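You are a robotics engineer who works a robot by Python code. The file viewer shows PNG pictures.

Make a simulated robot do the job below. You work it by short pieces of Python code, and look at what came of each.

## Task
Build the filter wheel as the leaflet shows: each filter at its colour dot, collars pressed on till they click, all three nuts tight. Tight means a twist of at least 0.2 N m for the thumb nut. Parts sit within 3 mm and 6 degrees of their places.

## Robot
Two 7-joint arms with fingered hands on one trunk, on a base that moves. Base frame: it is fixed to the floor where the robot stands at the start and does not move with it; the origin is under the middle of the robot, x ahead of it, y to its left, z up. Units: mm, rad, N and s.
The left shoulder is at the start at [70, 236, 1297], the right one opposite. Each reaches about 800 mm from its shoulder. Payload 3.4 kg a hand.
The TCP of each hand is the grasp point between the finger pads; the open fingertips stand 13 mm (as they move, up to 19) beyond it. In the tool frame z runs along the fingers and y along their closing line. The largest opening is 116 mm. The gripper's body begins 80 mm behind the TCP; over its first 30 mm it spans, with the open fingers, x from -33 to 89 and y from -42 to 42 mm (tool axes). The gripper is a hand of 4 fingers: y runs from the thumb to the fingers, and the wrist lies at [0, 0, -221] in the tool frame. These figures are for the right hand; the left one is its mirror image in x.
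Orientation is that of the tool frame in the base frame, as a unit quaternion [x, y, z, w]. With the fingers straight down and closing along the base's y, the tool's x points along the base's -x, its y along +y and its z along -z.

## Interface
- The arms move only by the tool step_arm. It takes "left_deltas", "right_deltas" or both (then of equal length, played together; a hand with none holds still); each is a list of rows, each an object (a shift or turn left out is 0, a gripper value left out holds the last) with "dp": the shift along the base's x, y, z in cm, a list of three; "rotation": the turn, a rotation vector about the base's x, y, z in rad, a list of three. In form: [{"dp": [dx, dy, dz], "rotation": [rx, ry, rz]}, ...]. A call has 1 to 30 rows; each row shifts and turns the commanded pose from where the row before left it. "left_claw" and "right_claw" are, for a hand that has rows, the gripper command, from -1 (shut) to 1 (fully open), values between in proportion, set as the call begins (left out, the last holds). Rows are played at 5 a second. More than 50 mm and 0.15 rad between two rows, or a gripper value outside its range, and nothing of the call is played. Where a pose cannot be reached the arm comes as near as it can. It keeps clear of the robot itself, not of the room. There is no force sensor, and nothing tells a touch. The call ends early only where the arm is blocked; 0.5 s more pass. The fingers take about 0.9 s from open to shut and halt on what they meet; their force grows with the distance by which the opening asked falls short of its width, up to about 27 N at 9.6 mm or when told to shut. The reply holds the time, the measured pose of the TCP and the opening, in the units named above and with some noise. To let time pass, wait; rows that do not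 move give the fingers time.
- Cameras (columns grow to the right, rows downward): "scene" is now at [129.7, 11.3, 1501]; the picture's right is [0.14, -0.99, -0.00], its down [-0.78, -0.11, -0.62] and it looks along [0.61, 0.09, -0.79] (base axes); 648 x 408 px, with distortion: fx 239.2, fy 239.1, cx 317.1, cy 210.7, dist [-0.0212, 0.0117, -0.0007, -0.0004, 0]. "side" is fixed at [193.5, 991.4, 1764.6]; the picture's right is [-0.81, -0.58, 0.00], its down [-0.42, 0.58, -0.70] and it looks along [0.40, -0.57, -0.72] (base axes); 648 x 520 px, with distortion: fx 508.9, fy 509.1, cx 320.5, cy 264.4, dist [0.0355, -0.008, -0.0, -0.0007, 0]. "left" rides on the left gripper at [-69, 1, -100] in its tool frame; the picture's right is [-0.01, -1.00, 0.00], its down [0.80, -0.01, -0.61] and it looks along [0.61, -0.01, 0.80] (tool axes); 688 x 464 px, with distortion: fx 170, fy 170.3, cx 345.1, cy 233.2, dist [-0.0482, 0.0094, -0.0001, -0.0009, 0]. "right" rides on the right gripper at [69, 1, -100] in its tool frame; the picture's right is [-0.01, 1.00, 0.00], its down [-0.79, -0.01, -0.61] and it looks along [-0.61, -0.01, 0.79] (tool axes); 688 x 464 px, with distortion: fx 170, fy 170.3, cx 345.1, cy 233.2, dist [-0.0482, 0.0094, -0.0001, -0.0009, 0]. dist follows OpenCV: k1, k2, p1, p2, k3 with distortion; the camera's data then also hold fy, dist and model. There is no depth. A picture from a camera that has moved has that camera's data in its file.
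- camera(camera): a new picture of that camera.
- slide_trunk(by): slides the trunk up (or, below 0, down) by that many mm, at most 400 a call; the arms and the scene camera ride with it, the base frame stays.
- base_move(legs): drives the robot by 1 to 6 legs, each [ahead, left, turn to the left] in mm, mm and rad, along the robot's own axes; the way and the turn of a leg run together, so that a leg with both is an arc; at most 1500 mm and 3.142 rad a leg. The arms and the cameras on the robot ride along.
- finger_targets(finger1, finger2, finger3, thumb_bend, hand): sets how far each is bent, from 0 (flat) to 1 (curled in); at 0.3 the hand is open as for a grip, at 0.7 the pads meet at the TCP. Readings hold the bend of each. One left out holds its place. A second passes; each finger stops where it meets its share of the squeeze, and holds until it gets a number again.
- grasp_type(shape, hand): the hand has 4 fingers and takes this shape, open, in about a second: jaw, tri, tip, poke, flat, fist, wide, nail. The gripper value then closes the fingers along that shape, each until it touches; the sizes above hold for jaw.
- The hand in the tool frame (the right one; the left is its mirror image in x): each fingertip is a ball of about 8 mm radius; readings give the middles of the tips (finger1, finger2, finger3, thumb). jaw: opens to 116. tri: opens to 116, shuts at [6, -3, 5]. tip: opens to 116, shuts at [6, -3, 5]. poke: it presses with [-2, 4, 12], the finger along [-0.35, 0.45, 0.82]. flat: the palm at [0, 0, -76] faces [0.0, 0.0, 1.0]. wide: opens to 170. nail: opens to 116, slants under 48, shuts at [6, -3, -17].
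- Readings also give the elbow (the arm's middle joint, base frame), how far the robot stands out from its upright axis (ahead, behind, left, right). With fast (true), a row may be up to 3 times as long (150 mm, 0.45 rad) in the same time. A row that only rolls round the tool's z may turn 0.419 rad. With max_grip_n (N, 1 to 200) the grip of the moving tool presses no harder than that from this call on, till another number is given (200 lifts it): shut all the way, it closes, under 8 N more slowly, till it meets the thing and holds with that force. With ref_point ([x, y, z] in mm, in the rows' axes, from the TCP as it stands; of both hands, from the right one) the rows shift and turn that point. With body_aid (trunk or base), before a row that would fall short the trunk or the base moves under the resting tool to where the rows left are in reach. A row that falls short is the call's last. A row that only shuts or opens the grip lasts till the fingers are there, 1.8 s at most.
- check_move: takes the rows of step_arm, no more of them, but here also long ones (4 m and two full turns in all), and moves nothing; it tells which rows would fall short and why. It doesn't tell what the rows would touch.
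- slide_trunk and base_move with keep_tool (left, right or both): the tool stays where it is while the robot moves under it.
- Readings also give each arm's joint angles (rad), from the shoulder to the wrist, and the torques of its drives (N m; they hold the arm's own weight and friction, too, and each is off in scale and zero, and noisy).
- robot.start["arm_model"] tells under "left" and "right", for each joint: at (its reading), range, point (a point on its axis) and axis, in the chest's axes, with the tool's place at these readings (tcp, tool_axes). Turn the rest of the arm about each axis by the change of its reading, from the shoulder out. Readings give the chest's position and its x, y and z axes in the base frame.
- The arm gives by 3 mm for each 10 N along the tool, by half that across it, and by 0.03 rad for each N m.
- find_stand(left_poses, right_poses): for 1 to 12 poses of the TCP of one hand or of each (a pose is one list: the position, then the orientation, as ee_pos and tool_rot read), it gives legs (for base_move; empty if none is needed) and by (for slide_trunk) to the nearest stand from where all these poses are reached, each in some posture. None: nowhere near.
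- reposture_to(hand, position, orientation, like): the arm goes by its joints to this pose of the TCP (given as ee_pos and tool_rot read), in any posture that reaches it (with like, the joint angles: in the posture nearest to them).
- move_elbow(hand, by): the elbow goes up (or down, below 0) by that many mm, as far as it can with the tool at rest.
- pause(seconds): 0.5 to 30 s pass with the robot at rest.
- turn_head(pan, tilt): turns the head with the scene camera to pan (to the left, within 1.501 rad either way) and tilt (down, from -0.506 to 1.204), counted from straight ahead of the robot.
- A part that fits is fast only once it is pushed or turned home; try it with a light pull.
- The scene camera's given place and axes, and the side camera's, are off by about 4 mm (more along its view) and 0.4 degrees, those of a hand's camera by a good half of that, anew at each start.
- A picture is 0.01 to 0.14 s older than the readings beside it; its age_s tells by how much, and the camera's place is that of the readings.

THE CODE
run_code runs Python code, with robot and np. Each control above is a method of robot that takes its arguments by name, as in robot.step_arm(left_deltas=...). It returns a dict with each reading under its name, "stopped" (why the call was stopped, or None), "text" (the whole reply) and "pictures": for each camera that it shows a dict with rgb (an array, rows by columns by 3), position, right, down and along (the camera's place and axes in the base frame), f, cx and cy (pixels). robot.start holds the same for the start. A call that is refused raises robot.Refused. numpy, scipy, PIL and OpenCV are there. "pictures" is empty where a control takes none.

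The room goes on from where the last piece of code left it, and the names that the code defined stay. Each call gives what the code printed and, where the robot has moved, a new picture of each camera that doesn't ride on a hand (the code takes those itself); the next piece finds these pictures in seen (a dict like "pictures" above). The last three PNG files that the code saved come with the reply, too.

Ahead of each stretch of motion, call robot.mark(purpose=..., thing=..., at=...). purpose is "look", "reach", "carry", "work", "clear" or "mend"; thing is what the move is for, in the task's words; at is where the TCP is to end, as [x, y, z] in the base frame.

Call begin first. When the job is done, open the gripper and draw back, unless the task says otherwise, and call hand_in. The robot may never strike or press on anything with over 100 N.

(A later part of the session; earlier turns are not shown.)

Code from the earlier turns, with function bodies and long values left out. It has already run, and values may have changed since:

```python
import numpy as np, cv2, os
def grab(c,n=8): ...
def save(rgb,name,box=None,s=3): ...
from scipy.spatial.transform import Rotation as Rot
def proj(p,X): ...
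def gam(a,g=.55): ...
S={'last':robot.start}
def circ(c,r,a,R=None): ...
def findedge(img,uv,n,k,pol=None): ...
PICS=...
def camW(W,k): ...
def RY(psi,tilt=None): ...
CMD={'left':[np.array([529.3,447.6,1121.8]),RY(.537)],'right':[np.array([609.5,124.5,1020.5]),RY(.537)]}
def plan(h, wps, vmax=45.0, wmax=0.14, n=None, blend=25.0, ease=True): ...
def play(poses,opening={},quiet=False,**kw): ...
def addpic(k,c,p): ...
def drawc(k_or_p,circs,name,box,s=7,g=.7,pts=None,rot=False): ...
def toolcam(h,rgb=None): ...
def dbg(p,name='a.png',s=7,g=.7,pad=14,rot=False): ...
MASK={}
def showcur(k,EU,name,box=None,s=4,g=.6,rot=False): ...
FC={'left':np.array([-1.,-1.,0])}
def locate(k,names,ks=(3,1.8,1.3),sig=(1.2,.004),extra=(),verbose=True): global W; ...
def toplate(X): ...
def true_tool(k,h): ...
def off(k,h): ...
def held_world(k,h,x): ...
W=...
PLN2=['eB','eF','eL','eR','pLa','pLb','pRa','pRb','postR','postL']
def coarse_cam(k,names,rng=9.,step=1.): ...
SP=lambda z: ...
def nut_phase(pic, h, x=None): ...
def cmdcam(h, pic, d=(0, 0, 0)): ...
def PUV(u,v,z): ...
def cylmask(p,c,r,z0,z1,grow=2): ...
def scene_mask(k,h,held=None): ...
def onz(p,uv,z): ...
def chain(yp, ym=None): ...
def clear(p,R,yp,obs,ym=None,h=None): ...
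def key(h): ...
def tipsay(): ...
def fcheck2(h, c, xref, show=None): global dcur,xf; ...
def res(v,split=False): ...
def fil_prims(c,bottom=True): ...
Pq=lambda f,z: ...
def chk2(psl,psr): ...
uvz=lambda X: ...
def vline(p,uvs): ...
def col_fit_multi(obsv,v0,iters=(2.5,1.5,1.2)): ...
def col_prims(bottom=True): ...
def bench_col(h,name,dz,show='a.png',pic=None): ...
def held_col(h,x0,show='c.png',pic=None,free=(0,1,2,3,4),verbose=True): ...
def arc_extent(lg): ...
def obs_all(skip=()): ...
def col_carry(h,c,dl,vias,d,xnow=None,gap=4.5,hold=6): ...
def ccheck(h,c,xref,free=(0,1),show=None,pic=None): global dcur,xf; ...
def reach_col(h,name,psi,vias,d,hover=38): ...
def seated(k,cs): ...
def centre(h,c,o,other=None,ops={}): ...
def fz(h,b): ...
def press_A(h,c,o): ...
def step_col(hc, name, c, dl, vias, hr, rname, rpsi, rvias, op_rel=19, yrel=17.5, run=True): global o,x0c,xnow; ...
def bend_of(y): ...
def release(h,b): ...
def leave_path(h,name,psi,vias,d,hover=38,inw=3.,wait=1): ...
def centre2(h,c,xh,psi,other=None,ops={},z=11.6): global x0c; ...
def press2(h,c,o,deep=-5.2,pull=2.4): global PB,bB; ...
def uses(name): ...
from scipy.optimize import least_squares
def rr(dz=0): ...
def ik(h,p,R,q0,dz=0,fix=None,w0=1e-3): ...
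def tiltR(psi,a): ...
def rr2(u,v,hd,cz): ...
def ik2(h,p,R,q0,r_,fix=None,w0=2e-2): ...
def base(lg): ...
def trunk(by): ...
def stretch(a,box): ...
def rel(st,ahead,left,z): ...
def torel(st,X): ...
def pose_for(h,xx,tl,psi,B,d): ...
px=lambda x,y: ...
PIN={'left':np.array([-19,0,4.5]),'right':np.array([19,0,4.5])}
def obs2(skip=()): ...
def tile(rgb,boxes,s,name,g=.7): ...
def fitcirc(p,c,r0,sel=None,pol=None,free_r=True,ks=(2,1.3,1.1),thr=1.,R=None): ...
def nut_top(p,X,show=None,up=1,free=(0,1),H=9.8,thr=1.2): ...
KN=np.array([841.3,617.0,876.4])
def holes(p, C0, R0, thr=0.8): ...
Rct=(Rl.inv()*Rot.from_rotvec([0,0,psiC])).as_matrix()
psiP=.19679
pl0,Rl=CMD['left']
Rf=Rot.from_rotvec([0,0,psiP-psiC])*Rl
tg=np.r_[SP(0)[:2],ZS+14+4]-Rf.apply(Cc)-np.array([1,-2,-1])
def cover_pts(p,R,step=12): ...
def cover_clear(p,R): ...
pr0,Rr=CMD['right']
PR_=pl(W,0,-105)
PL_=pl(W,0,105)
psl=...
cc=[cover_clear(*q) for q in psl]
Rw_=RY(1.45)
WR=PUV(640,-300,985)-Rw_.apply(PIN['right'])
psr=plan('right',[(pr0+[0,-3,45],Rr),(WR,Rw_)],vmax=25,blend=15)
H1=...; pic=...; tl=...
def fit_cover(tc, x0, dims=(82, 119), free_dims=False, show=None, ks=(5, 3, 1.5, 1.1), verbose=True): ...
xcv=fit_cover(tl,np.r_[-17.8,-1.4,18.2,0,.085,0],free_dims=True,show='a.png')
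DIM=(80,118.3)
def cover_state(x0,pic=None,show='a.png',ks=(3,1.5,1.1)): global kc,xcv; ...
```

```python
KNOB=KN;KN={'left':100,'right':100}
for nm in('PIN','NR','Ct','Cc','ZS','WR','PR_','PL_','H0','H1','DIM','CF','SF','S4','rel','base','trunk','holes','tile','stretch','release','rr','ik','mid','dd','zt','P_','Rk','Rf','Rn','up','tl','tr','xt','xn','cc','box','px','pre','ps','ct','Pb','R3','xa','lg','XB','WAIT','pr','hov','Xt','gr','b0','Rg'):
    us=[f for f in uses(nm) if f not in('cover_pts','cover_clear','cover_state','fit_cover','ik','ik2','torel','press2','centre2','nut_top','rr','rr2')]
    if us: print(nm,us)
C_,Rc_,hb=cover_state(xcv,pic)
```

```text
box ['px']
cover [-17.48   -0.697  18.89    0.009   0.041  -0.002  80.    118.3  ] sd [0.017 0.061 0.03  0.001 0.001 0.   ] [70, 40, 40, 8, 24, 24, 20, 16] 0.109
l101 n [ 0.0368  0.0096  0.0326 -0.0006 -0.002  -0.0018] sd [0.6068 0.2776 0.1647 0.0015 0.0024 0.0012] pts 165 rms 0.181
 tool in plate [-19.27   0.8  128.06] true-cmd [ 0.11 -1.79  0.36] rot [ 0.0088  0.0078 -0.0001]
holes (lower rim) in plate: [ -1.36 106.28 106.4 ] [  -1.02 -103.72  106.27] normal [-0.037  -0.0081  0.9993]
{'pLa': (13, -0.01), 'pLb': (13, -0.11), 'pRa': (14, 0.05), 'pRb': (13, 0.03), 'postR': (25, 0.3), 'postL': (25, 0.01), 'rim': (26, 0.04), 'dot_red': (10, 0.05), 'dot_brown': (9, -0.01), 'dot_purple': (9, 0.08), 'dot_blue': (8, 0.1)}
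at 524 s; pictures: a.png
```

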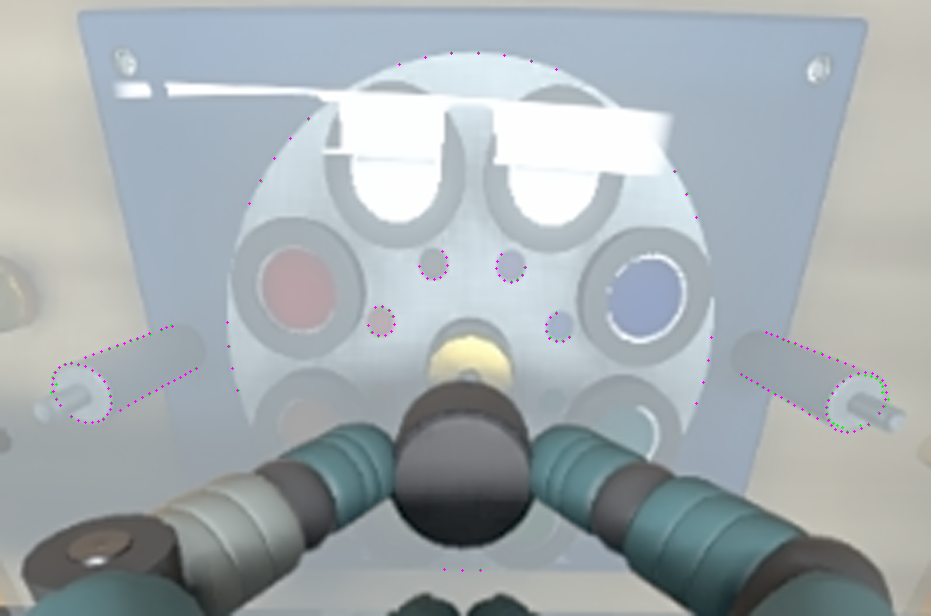

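```python
pw=camW(W,kc)
drawc(pw,[(np.r_[PL_[:2],W['pl_z']+z],r_) for z,r_ in((90,2.9),)]+[(np.r_[PL_[:2],W['pl_z']+71.6],3)],'a.png',(205,160,250,200),s=20,g=1.)
drawc(pw,[(np.r_[PR_[:2],W['pl_z']+z],r_) for z,r_ in((90,2.9),)]+[(np.r_[PR_[:2],W['pl_z']+71.6],3)],'b.png',(445,160,490,200),s=20,g=1.)
def cover_target(C_,Rc_,hb,hz,gain=1.,lev=1.):
    p0,Rc=CMD['left'];B=(hb[0]+hb[1])/2;Bt=np.r_[SP(0)[:2],W['pl_z']+hz]
    rv=(RY(psiP)*Rc_.inv()).as_rotvec()*[lev,lev,1];dR_=Rot.from_rotvec(rv);t,R=true_tool(kc,'left')
    dp=(Bt-B)*[gain,gain,1]+(B-t)-dR_.apply(B-t);print('turn',rv.round(4),'shift',dp.round(2));return p0+dp,dR_*Rc
tg,Rt=cover_target(C_,Rc_,hb,94)
```

```text
turn [-0.0081  0.037  -0.0016] shift [  1.84  -0.9  -11.67]
at 524 s; pictures: a.png, b.png
```

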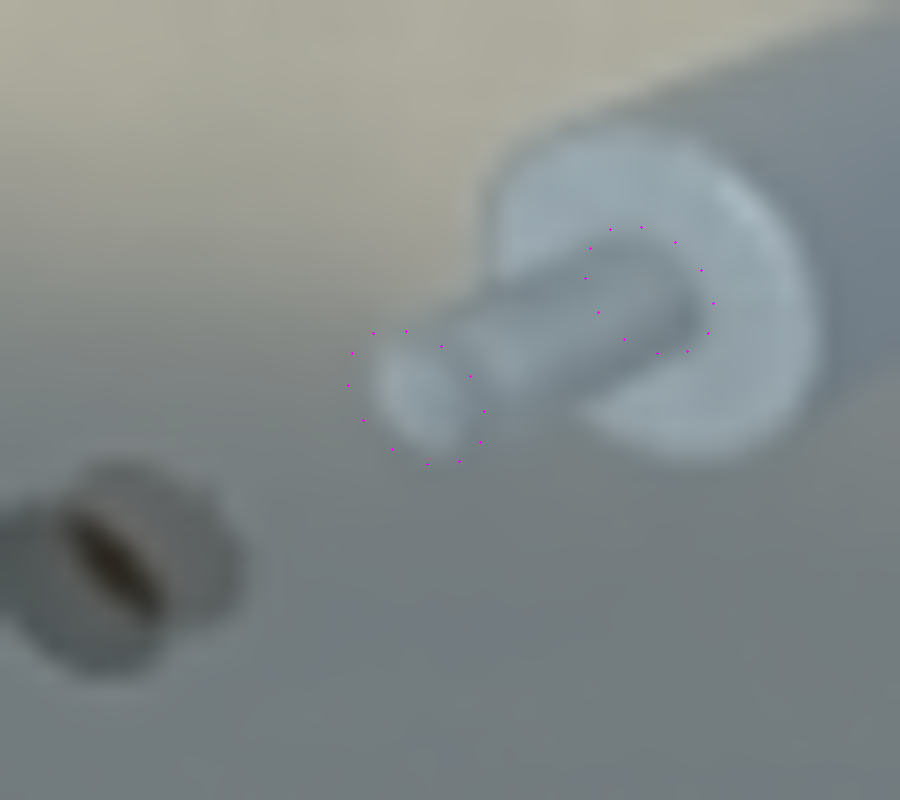

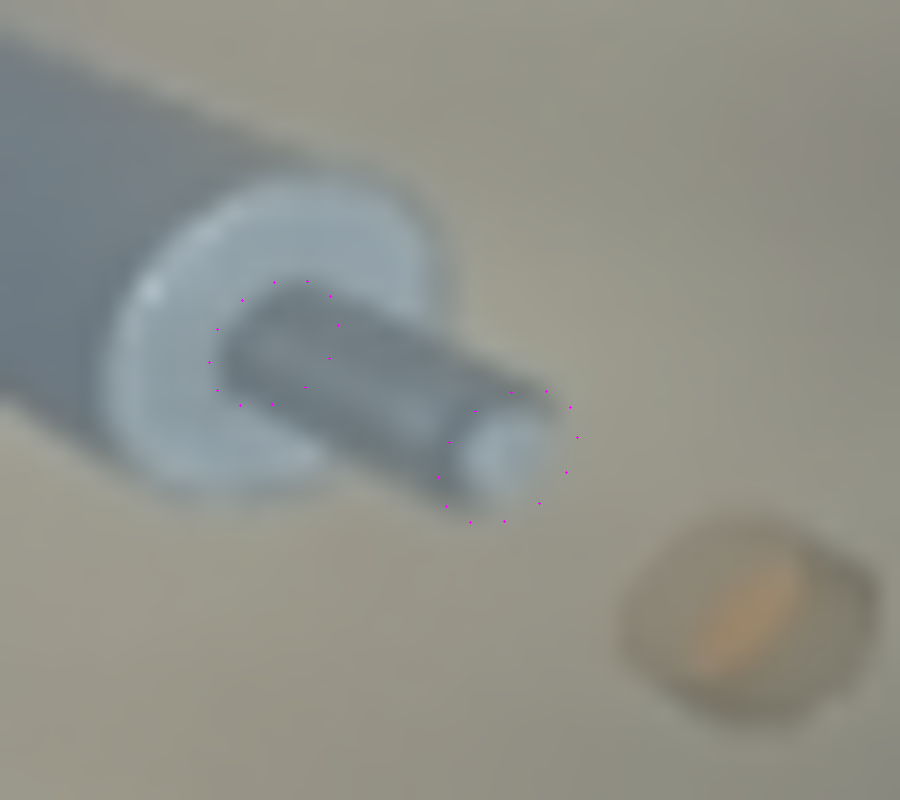

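```python
tg,Rt=cover_target(C_,Rc_,hb,92.6);p0,Rc=CMD['left']
robot.mark(purpose='carry',thing='cover',at=tg.tolist())
Rm=Rot.from_rotvec((Rt*Rc.inv()).as_rotvec()*.6)*Rc
r=play({'left':[(np.r_[(p0+(tg-p0)*.6)[:2],p0[2]-3],Rm),(tg+[0,0,5],Rt),(tg+[0,0,1.5],Rt),(tg,Rt)]})
C_,Rc_,hb=cover_state(xcv)
```

```text
turn [-0.0081  0.037  -0.0016] shift [  1.84  -0.9  -13.07]
left t 524.8 pos [594.3  54.5 978.4] err [-1.4 -0.7  1. ] rerr [ 0.006 -0.     0.001] yaw 0.196 open 21.0 
  q [1.553, -0.145, -1.517, 1.244, -1.656, 1.627, 0.124] tq [13.67, -0.69, 5.56, 0.43, -0.2, -0.12, 0.04] 
  elbow [531.3, 354.8, 1187.3] tips [[-19.0, 19.4, 3.6], [19.5, 7.2, 0.6], [18.7, -6.7, 0.1], [-18.8, -19.1, 4.3]] [0.62, 0.71, 0.71, 0.62]
cover [-17.541  -0.689  18.906   0.009   0.037  -0.002  80.    118.3  ] sd [0.017 0.056 0.032 0.001 0.001 0.   ] [70, 40, 40, 8, 24, 22, 20, 16] 0.111
l102 n [ 1.1155 -0.8621 -0.5133 -0.0027 -0.0053 -0.0039] sd [0.4792 0.2549 0.1481 0.0015 0.002  0.001 ] pts 162 rms 0.195
 tool in plate [-16.93  -0.96 115.63] true-cmd [ 0.92 -2.16  1.  ] rot [0.0118 0.0032 0.001 ]
holes (lower rim) in plate: [  0.35 104.56  93.53] [   0.68 -105.44   93.1 ] normal [-0.009  -0.0039  1.    ]
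{'pLb': (15, 0.02), 'pRa': (15, 0.07), 'pRb': (15, 0.02), 'postR': (27, -0.12), 'postL': (25, 0.09), 'rim': (25, 0.01), 'dot_red': (10, -0.12), 'dot_brown': (10, 0.02), 'dot_purple': (10, 0.08), 'dot_blue': (10, 0.12)}
at 525 s; pictures: scene, side, a.png
```

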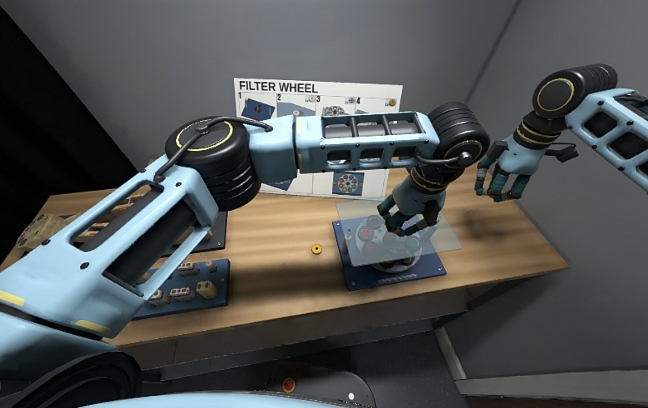

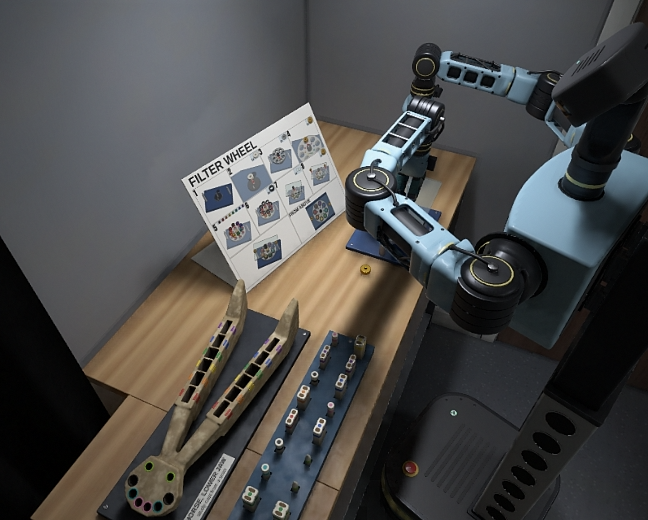

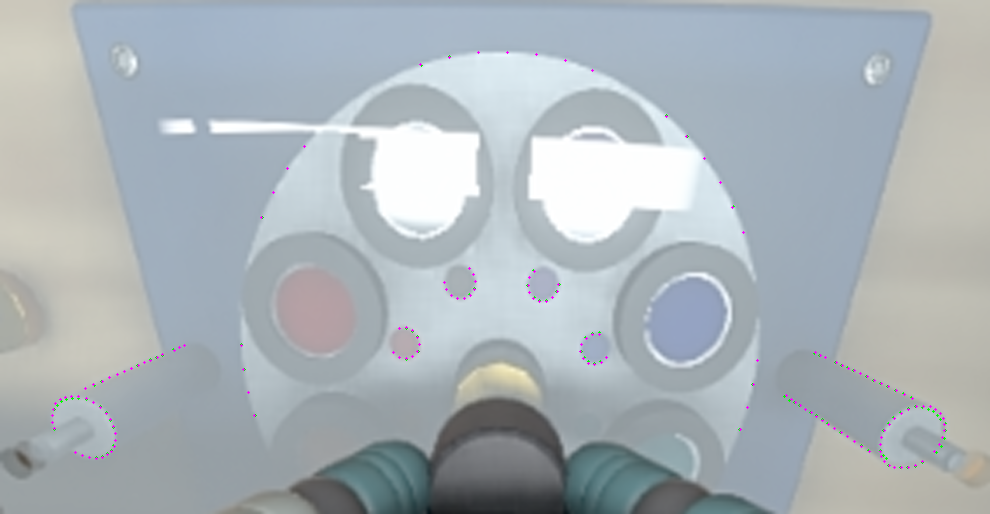

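```python
tg,Rt=cover_target(C_,Rc_,hb,85.,gain=.8,lev=.5);p0,Rc=CMD['left'];bL0=np.array(S['last']['left_joint torques'])
robot.mark(purpose='carry',thing='cover',at=(tg+[0,0,-13.4]).tolist())
r=play({'left':[(tg+[0,0,z],Rt) for z in(7.3,5.6,3.8,1.9,0)]});print(fz('left',bL0).round(1))
C_,Rc_,hb=cover_state(xcv)
tile(PICS[kc][1]['rgb'],[(190,165,250,210),(445,165,505,210)],12,'b.png',1.)
```

```text
turn [-0.002   0.0045 -0.0016] shift [-0.69  0.27 -8.23]
left t 526.3 pos [593.6  54.3 968. ] err [-1.4 -1.2 -1.1] rerr [ 0.007  0.005 -0.007] yaw 0.186 open 21.0 
  q [1.538, -0.143, -1.527, 1.241, -1.658, 1.616, 0.112] tq [13.63, -0.81, 5.59, 0.12, -0.13, -0.07, -0.04] 
  elbow [532.3, 358.9, 1183.5] tips [[-19.0, 19.4, 3.6], [19.5, 7.2, 0.6], [18.7, -6.7, 0.1], [-18.8, -19.1, 4.3]] [0.62, 0.71, 0.71, 0.62]
[-0.2 -0.2  0.1]
cover [-17.594  -0.493  18.951   0.01    0.031  -0.005  80.    118.3  ] sd [0.017 0.066 0.037 0.001 0.001 0.   ] [70, 40, 40, 7, 24, 16, 20, 16] 0.108
l103 n [ 0.5023 -0.6701 -0.4458 -0.0026 -0.0026  0.0006] sd [0.3989 0.2215 0.1251 0.0014 0.0017 0.0009] pts 173 rms 0.197
 tool in plate [-17.61   0.24 107.01] true-cmd [ 0.7  -1.4   0.61] rot [ 0.0105  0.0082 -0.0059]
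holes (lower rim) in plate: [  0.1  105.77  84.43] [  -0.73 -104.23   84.53] normal [-0.0053 -0.0005  1.    ]
{'pLb': (16, -0.05), 'pRa': (17, 0.07), 'pRb': (15, 0.04), 'postR': (29, -0.09), 'postL': (29, 0.15), 'rim': (23, -0.07), 'dot_red': (11, -0.08), 'dot_brown': (11, -0.02), 'dot_purple': (12, 0.01), 'dot_blue': (10, 0.12)}
at 526 s; pictures: scene, side, a.png, b.png
```

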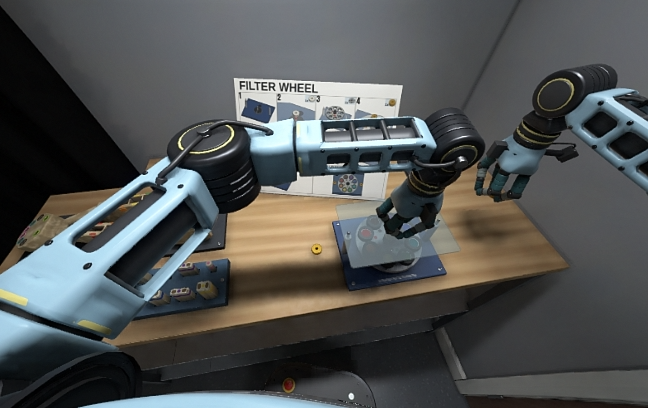

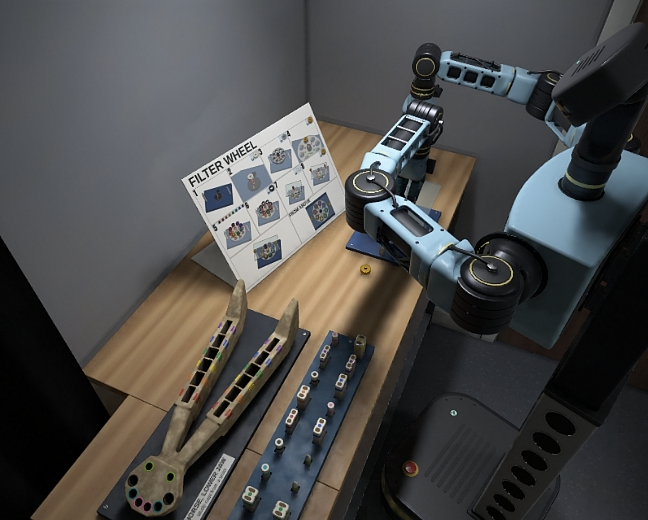

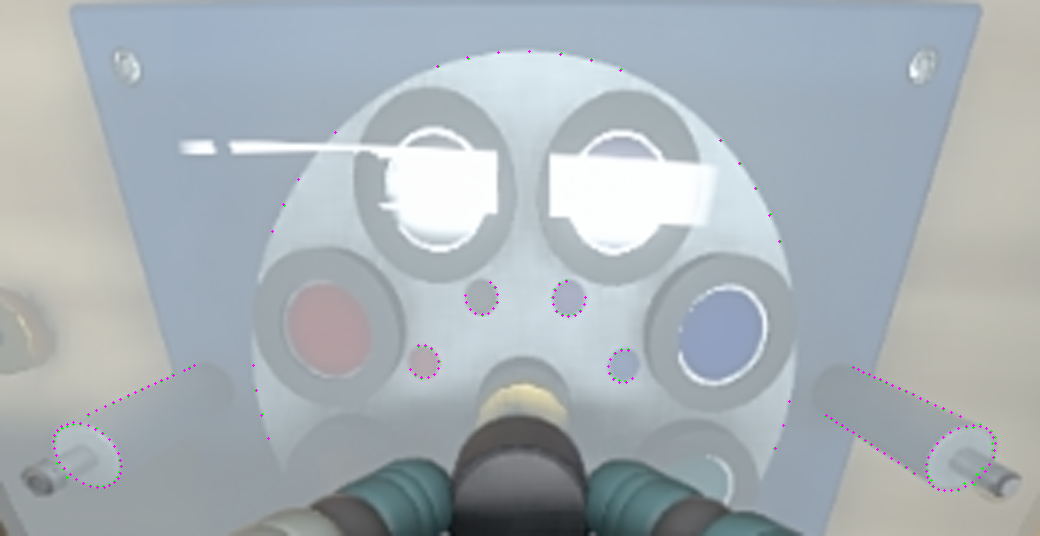

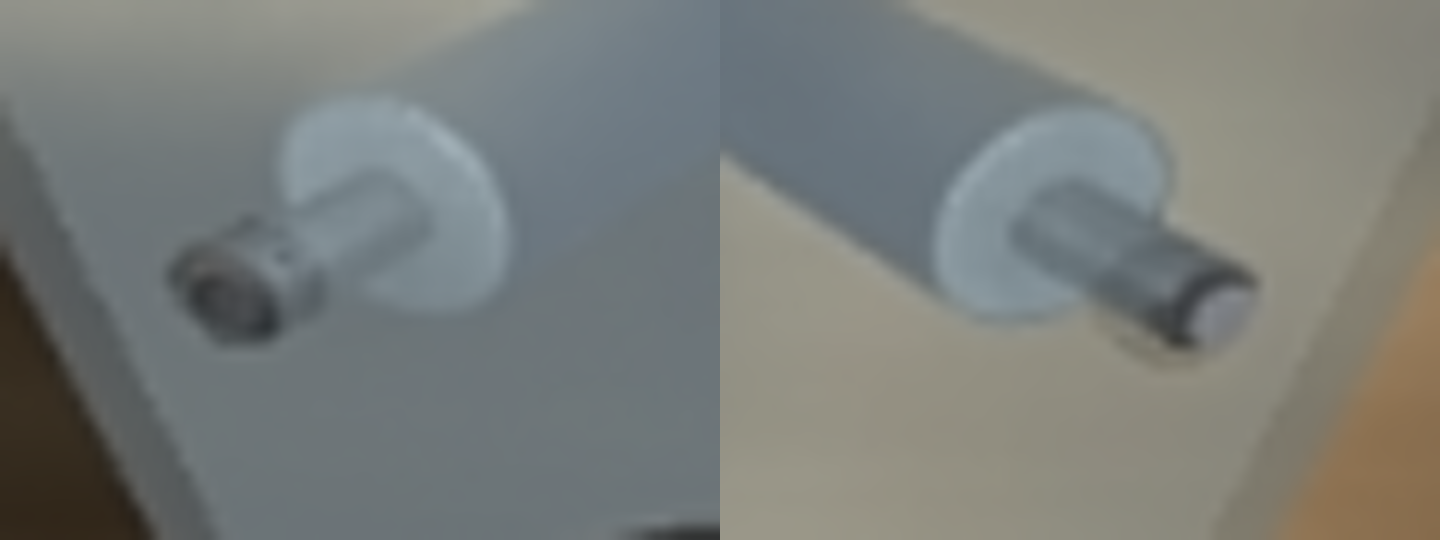

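```python
tg,Rt=cover_target(C_,Rc_,hb,70.4,gain=.6,lev=.5)
r=play({'left':[(tg+[0,0,z],Rt) for z in(11.5,8,4.8,2.4,.8,0)]});print(fz('left',bL0).round(1))
C_,Rc_,hb=cover_state(xcv,show=None)
tile(PICS[kc][1]['rgb'],[(180,165,240,215),(450,165,510,215)],12,'b.png',1.)
# room for the left hand at the left nut once the cover is on
def clear_cov(p,R,yp,ym,h,skip=()):
    s=chain(yp,ym);sg=1 if h=='right' else -1
    s=np.r_[s,[[sg*x,0,-102,21] for x in(35,50,68)],[[a,b,-98,20] for a in(15,-15) for b in(24,0,-24)]]
    X=p+R.apply(s[:,:3]);T_=np.array([toplate(x_) for x_ in X]);q=np.abs(T_-[0,0,73.7])-[80,118.3,2.1]
    dc=(np.linalg.norm(np.maximum(q,0),axis=1)+np.minimum(q.max(1),0)-s[:,3]).min()
    ob=obs2(skip);ob['knob']=(SP(0),14,W['pl_z']+96)
    return min(clear(p,R,yp,ob,ym,h),(round(float(dc),1),'cover'))
NA=np.array([597.4,230.4,866.2])
for ps_ in np.arange(-1.8,3.5,.35):
    R_=RY(ps_);p_=NA+[0,0,-4]-R_.apply(PIN['left'])
    print(round(ps_,2),[min(clear_cov(p_+[0,0,z],R_,26,26,'left',('nutA','nutR')) for z in zs) for zs in((0,),(15,30,45,60,80))])
```

```text
turn [-0.0003  0.0026  0.0039] shift [  0.11  -0.52 -14.03]
left t 527.8 pos [593.5  54.5 957.6] err [-1.6 -0.5  2.5] rerr [ 0.009  0.003 -0.003] yaw 0.195 open 20.2 
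  q [1.517, -0.147, -1.545, 1.232, -1.672, 1.593, 0.117] tq [12.05, -1.22, 4.1, 0.17, 0.07, -0.12, -0.01] 
  elbow [530.8, 354.6, 1176.8] tips [[-19.1, 19.0, 4.0], [19.5, 7.2, 0.6], [18.7, -6.7, 0.1], [-19.3, -19.4, 4.8]] [0.63, 0.71, 0.71, 0.62]
[-1.1 -0.1 -4.4]
cover [-17.476  -1.606  18.546   0.008   0.042   0.     80.    118.3  ] sd [0.019 0.069 0.04  0.001 0.001 0.   ] [70, 38, 40, 8, 17, 14, 20, 16] 0.109
l104 n [ 1.5064 -0.1014 -0.0939  0.0005 -0.006  -0.0019] sd [0.3222 0.1906 0.1029 0.0012 0.0015 0.0008] pts 196 rms 0.211
 tool in plate [-17.93  -0.48  94.46] true-cmd [ 0.42 -1.65  2.1 ] rot [ 0.0134  0.0031 -0.0014]
holes (lower rim) in plate: [ -0.64 104.14  72.84] [  -0.86 -105.86   71.9 ] normal [ 0.0038 -0.0038  1.    ]
-1.8 [(3.6, 'studL'), (14.3, 'studL')]
-1.45 [(4.2, 'studL'), (14.8, 'studL')]
-1.1 [(10.0, 'cover'), (24.3, 'studL')]
-0.75 [(12.6, 'cover'), (14.9, 'cover')]
-0.4 [(9.8, 'postL'), (3.0, 'cover')]
-0.05 [(2.4, 'postL'), (-4.0, 'cover')]
0.3 [(1.8, 'postL'), (-9.1, 'cover')]
0.65 [(-9.7, 'postL'), (-10.8, 'cover')]
1.0 [(-6.5, 'cover'), (-11.3, 'cover')]
1.35 [(-4.5, 'cover'), (-10.4, 'cover')]
1.7 [(3.1, 'cover'), (2.3, 'cover')]
2.05 [(-2.2, 'cover'), (-6.6, 'cover')]
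2.4 [(-10.6, 'postL'), (-11.3, 'cover')]
2.75 [(-5.2, 'cover'), (-11.3, 'cover')]
3.1 [(1.6, 'cover'), (-10.4, 'cover')]
3.45 [(8.5, 'cover'), (-5.2, 'cover')]
at 528 s; pictures: scene, side, b.png
```

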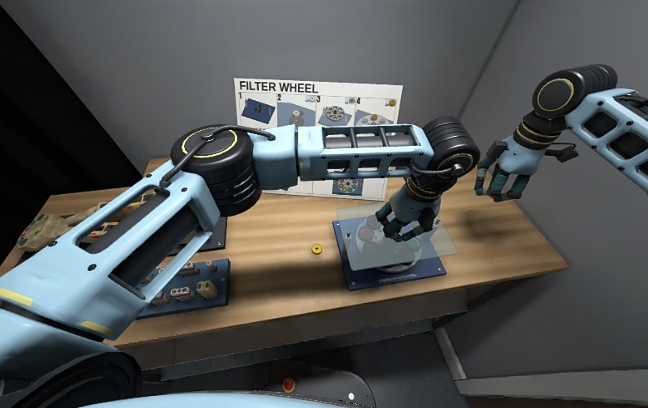

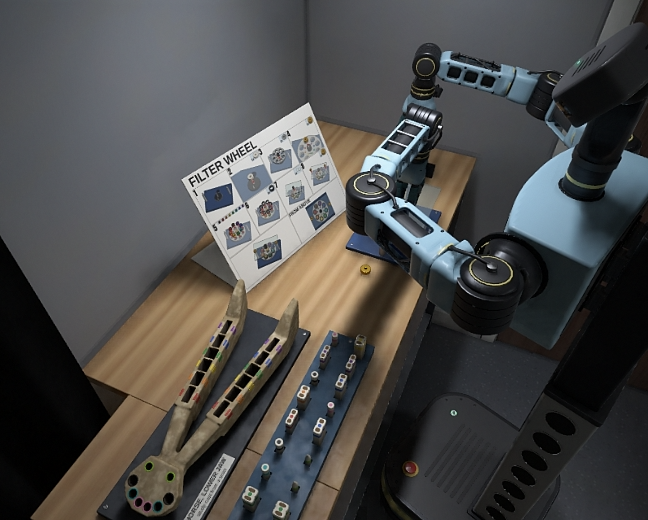

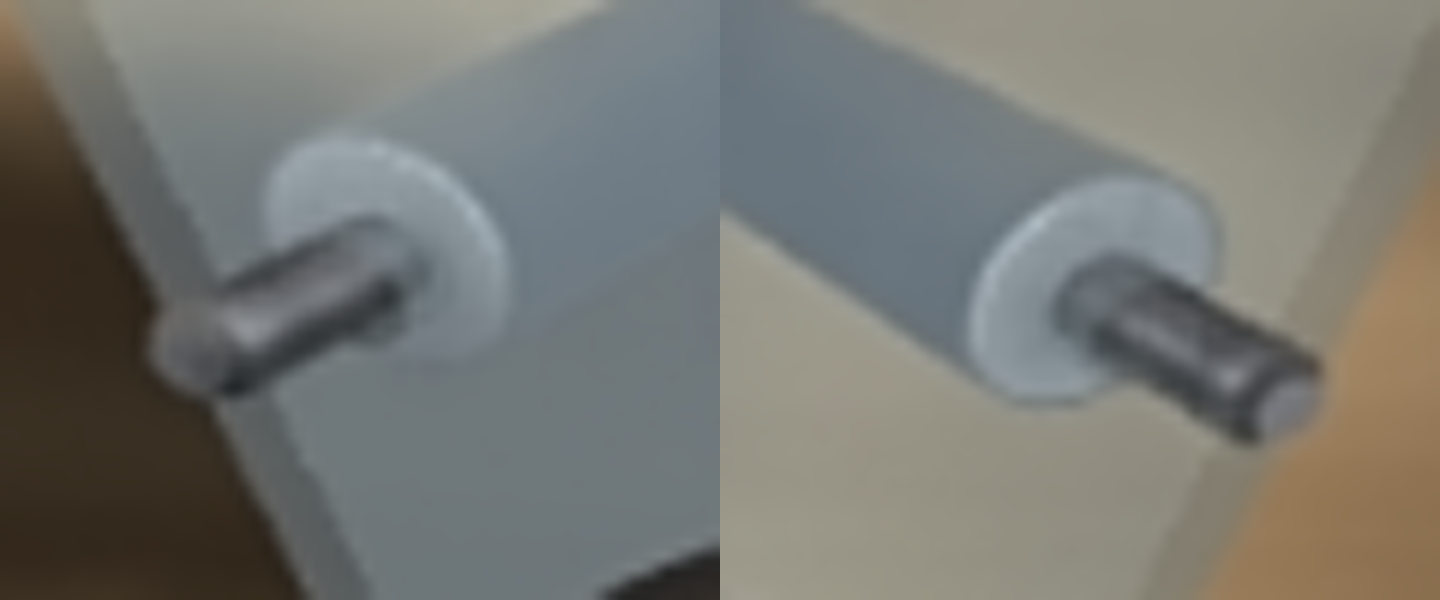

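```python
def pc2(h,ps,yp,ym,d,skip):
    q=[CMD[h]]+list(ps);out=[]
    for a,b in zip(q[:-1],q[1:]):
        out.append(min(clear_cov(a[0]+(b[0]-a[0])*f+d,Rot.from_rotvec((b[1]*a[1].inv()).as_rotvec()*f)*a[1],yp,ym,h,skip) for f in(.5,1)))
    return out
dL=np.array([.6,-1.7,.5]);dR=np.array([2.4,.2,.9])
pl0,Rl=CMD['left'];Ra=RY(-.9);hovL=NA+[0,0,28]-Ra.apply(PIN['left'])-dL
psl=[(pl0+[0,0,.8],Rl),(pl0+[0,0,1.5],Rl)]+plan('left',[(pl0+[0,0,42],Rl),(np.r_[hovL[:2]+[2,-30],1000],RY(-.75)),(hovL+[0,3,55],Ra),(hovL,Ra)],vmax=36,blend=14)
print(len(psl),pc2('left',psl,28,28,dL,('nutR',)))
picr=grab('right',16);tr=toolcam('right',picr['rgb']);xt=nut_top(tr,[16.9,.9,1.4],'b.png',up=-1,free=(0,1,2))
xb=fitcirc(tr,xt[:3],3.45,free_r=False,thr=1);print(xb)
pr0,Rr=CMD['right'];Rq=RY(1.9);tgR=np.r_[PR_[:2],W['pl_z']+90+14.1+5]-Rq.apply(xt[:3]-FC['right'])-dR
psr=[(pr0,Rr)]*5+plan('right',[(tgR+[0,0,14],Rq),(tgR,Rq)],vmax=22,blend=8)
print(len(psr),pc2('right',psr,18,8,dR,('nutR',)))
print([round(float(np.linalg.norm((a[0]-b[0])[:2]))) for a,b in zip(psl,psr+[psr[-1]]*10)]);print(chk2(psl,psr))
```

```text
15 [(4.2, 'cover'), (4.9, 'cover'), (5.6, 'knob'), (16.6, 'knob'), (26.9, 'knob'), (27.6, 'knob'), (30.9, 'knob'), (33.7, 'studL'), (35.9, 'studL'), (33.1, 'studL'), (31.9, 'studL'), (33.1, 'studL'), (30.9, 'cover'), (22.4, 'cover'), (20.9, 'cover')]
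fit [16.941  0.992  1.043  0.     0.   ] sd [0.108 0.054 0.221] n [41, 31, 27] med px 0.194
(array([16.83107855,  1.36041332,  1.04338167]), 3.45, 22, 0.2173250656570263)
14 [(87.4, 'cover'), (87.4, 'cover'), (87.4, 'cover'), (87.4, 'cover'), (87.4, 'cover'), (79.5, 'cover'), (63.1, 'cover'), (47.6, 'studR'), (31.1, 'studR'), (20.8, 'studR'), (19.9, 'studR'), (22.8, 'studR'), (16.0, 'studR'), (11.5, 'studR')]
[228, 228, 228, 234, 255, 268, 269, 271, 274, 276, 278, 278, 279, 278, 277]
every row is in reach
left fingertips at the last pose, as now bent (base frame): [[610.0, 243.0, 894.0], [577.0, 265.0, 898.0], [566.0, 257.0, 898.0], [580.0, 219.0, 893.0]]
right fingertips at the last pose, as now bent (base frame): [[613.0, -52.0, 968.0], [611.0, -12.0, 972.0], [623.0, -8.0, 971.0], [646.0, -40.0, 968.0]]
True
at 528 s; pictures: scene, side, b.png
```

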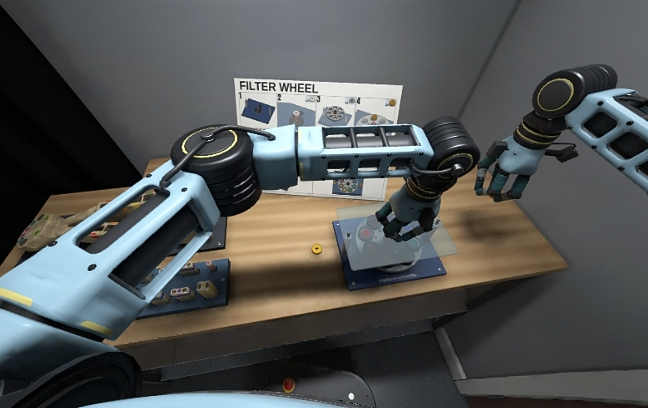

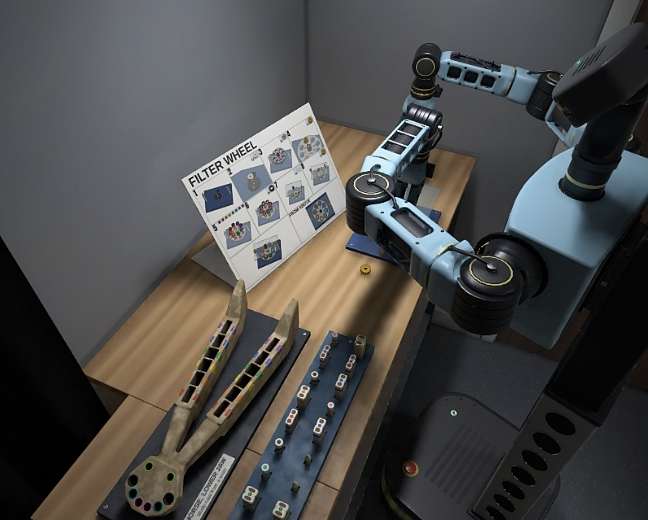

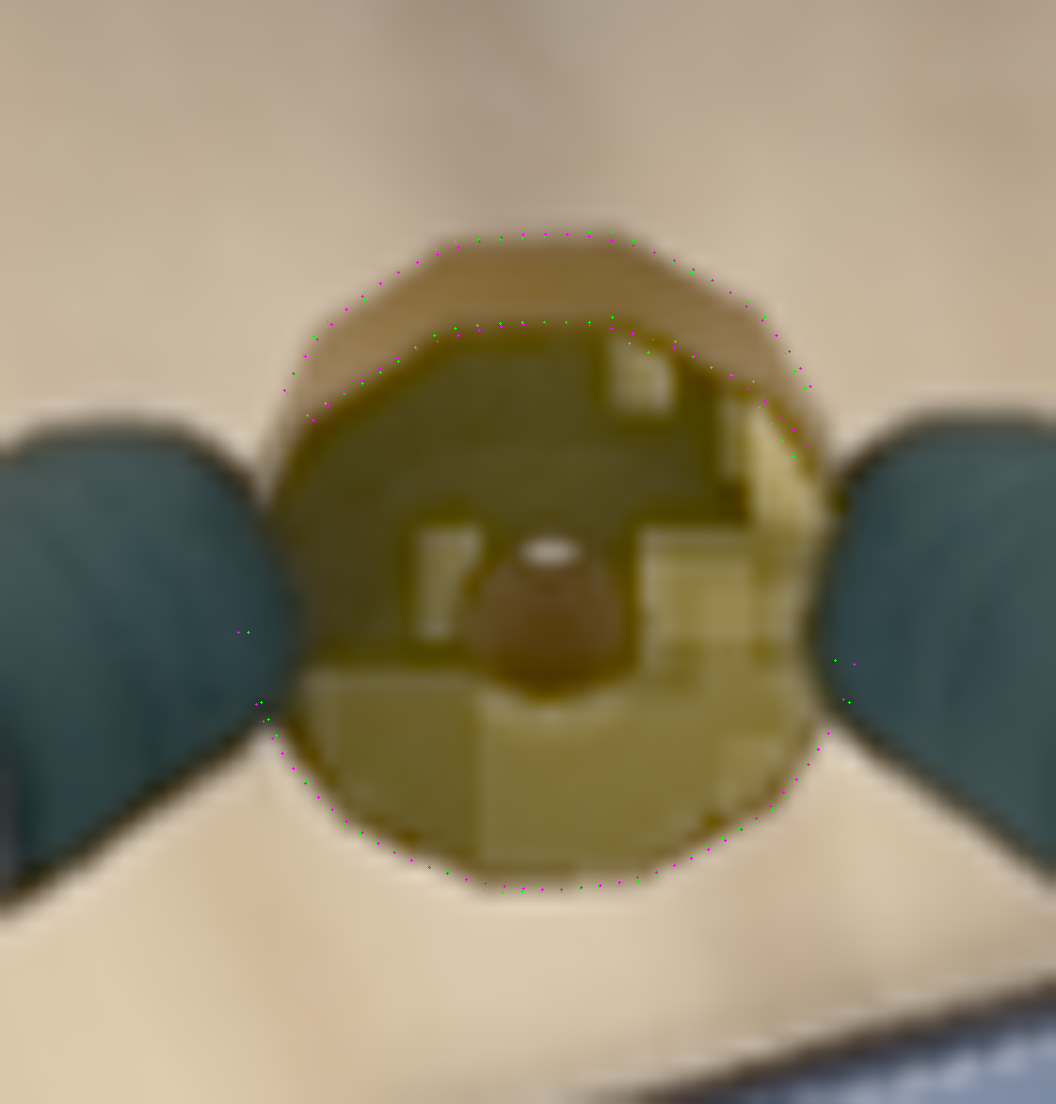

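```python
robot.mark(purpose='reach',thing='thumb nut',at=hovL.tolist())
r=play({'left':psl,'right':psr},{'left':40})
pic=grab('left',20);picr=grab('right',20);save(gam(pic['rgb'],.7),'a.png',s=2);save(gam(picr['rgb'],.7),'b.png',s=2)
```

```text
left t 532.4 pos [581.8 247.9 897.9] err [-3.2  0.9 -0.3] rerr [ 0.005 -0.003 -0.004] yaw -0.904 open 39.3 
  q [1.382, 0.569, -1.599, 1.941, -1.772, 1.511, -0.983] tq [11.71, 0.22, 5.34, 0.99, -0.06, -0.11, 0.02] 
  elbow [528.2, 547.4, 1148.2] tips [[-18.5, 29.0, 5.5], [19.3, 27.4, 5.1], [19.0, -27.7, 5.2], [-18.9, -27.8, 5.6]] [0.56, 0.56, 0.56, 0.56]
right t 532.4 pos [623.1 -28.6 971.6] err [-1.9 -1.4  0.5] rerr [0.001 0.002 0.002] yaw 1.902 open 18.3 
  q [1.384, 0.866, -1.335, 1.822, 1.475, -1.689, -2.649] tq [10.68, 1.04, 6.61, 0.01, 0.04, 0.03, -0.19] 
  elbow [393.6, -226.5, 1159.0] tips [[19.2, 18.2, 3.7], [-18.9, 6.9, 0.1], [-19.3, -6.3, 0.8], [18.6, -17.5, 3.9]] [0.63, 0.71, 0.72, 0.63]
at 532 s; pictures: scene, side, a.png, b.png
```

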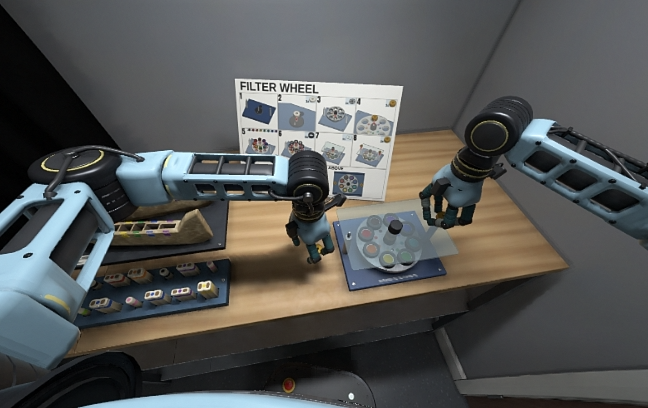

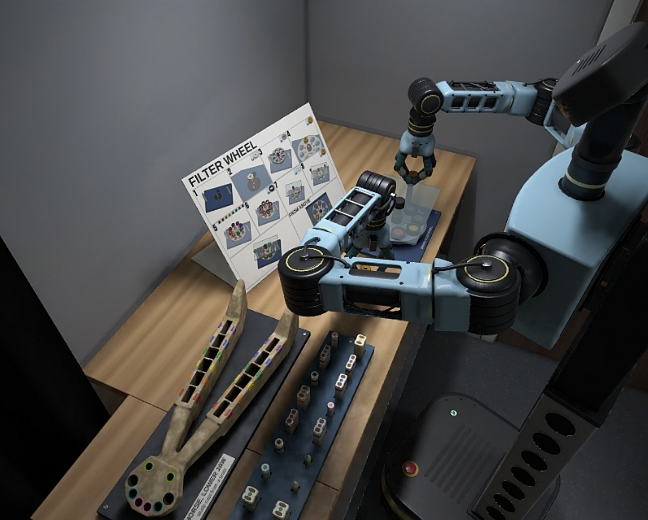

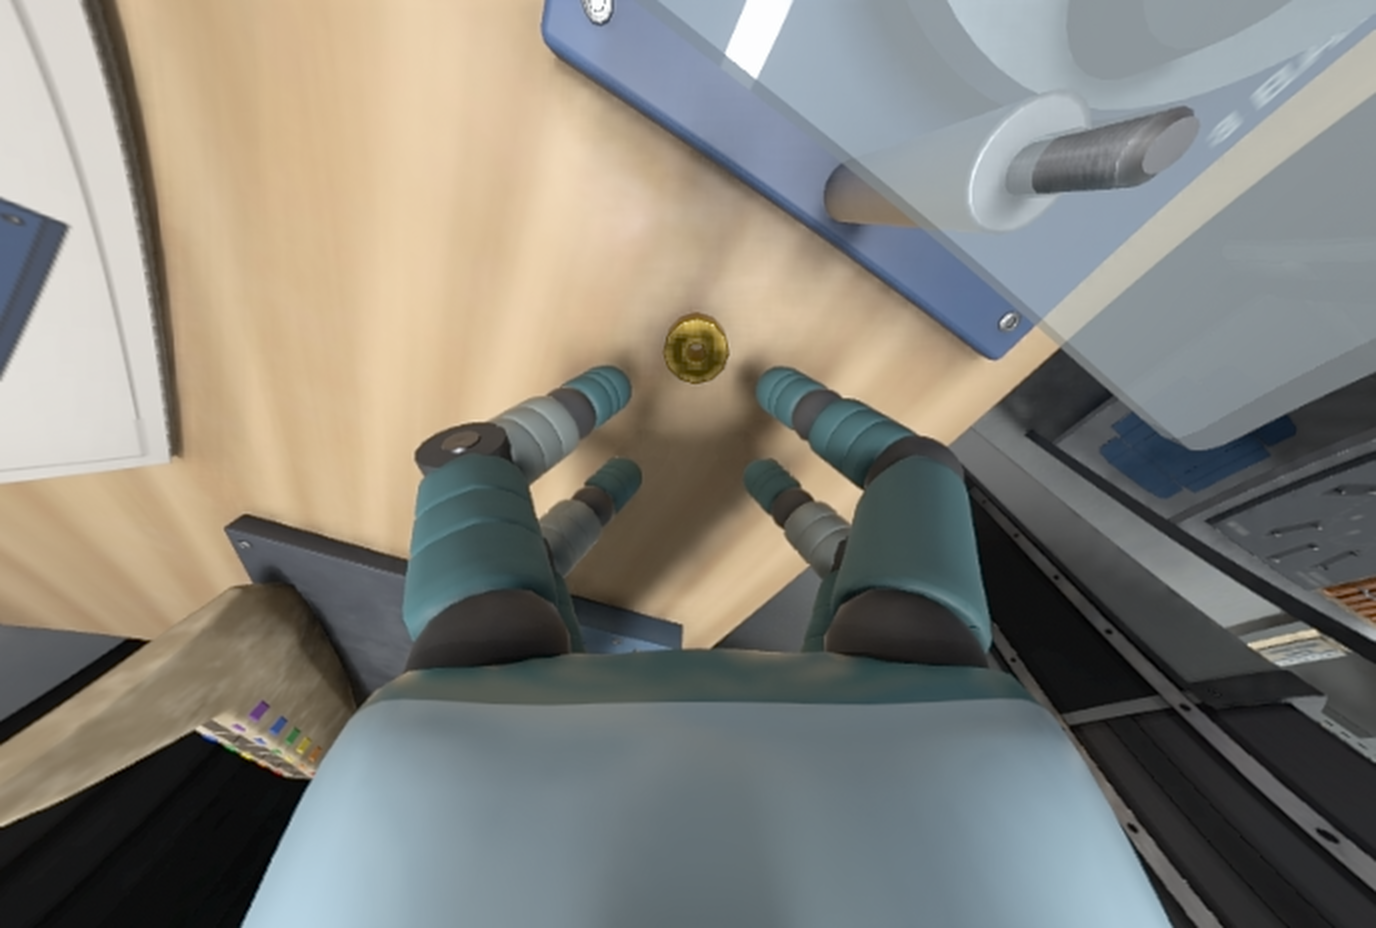

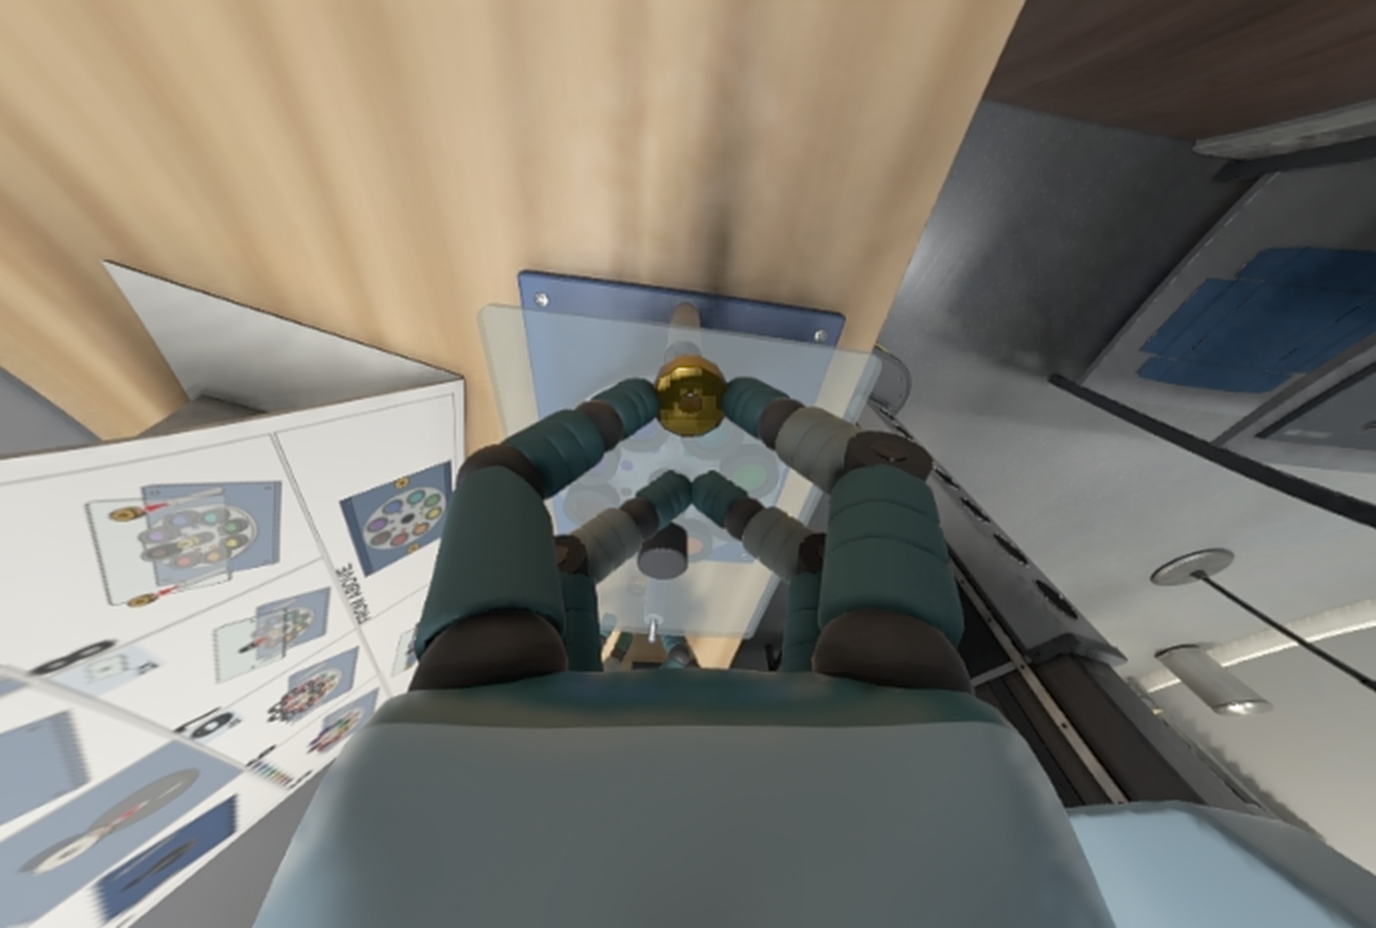

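```python
def nut_hand(h,pic,x0,show=None,free=(0,1,2)):
    tc=toolcam(h,pic['rgb']);return nut_top(tc,x0[:3],show,up=-1,free=free)
def post_look(h,pic,xt,show='a.png',rng=4,H=10):
    k=key(h);addpic(k,h,pic);names=PLN2+['bB','bF','bL','bR','rim']
    def mk():
        m=scene_mask(k,h,(xt,13.3,H));p=camW(W,k);m|=cylmask(p,SP(0),14.5,W['pl_z']+75,W['pl_z']+96)
        m|=cv2.dilate((pic['rgb'].min(2)>240).astype(np.uint8),np.ones((5,5),np.uint8))>0;return m
    MASK[k]=mk();coarse_cam(k,names,rng);MASK[k]=mk();E=locate(k,names,sig=(2,.006))
    if show: showcur(k,E,show,s=5)
    d=off(k,h);X,ax=held_world(k,h,xt);print('==> nut top',toplate(X).round(2),'bottom',toplate(X-ax*14.1).round(2));return k,X,ax,d
xt=nut_hand('right',picr,xt);kR,X,ax,d_=post_look('right',picr,xt)
pl_=cmdcam('left',pic);xa=nut_top(pl_,onz(pl_,(347.6,174.5),865.7),'b.png')
xat=CMD['left'][1].inv().apply(xa[:3]-CMD['left'][0])+FC['left'];print(xat,nut_phase(pic,'left',xat))
```

```text
fit [16.754  0.891  1.225  0.     0.   ] sd [0.106 0.05  0.211] n [49, 31, 26] med px 0.202
r101 n [-0.531   0.8196 -1.6465  0.0044  0.0006  0.0005] sd [0.5398 0.3147 0.2367 0.0012 0.0027 0.0016] pts 113 rms 0.162
{'pLb': (6, 0.43), 'pRa': (8, -0.16), 'pRb': (8, 0.09), 'postR': (9, -0.03), 'postL': (12, 0.08), 'bR': (70, -0.01)}
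 tool in plate [ -5.31 -85.12 110.28] true-cmd [-0.62 -0.02  1.93] rot [-0.0029  0.0005  0.0037]
==> nut top [  -2.86 -104.42  110.  ] bottom [  -2.88 -104.46   95.9 ]
fit [597.437 229.468 865.7     0.      0.   ] sd [0.05  0.049] n [40, 25, 22] med px 0.154
[-22.45814489  -2.13716126  32.5       ] [(14.9, 0.19), (14.9, 0.15)]
at 532 s; pictures: a.png, b.png
```

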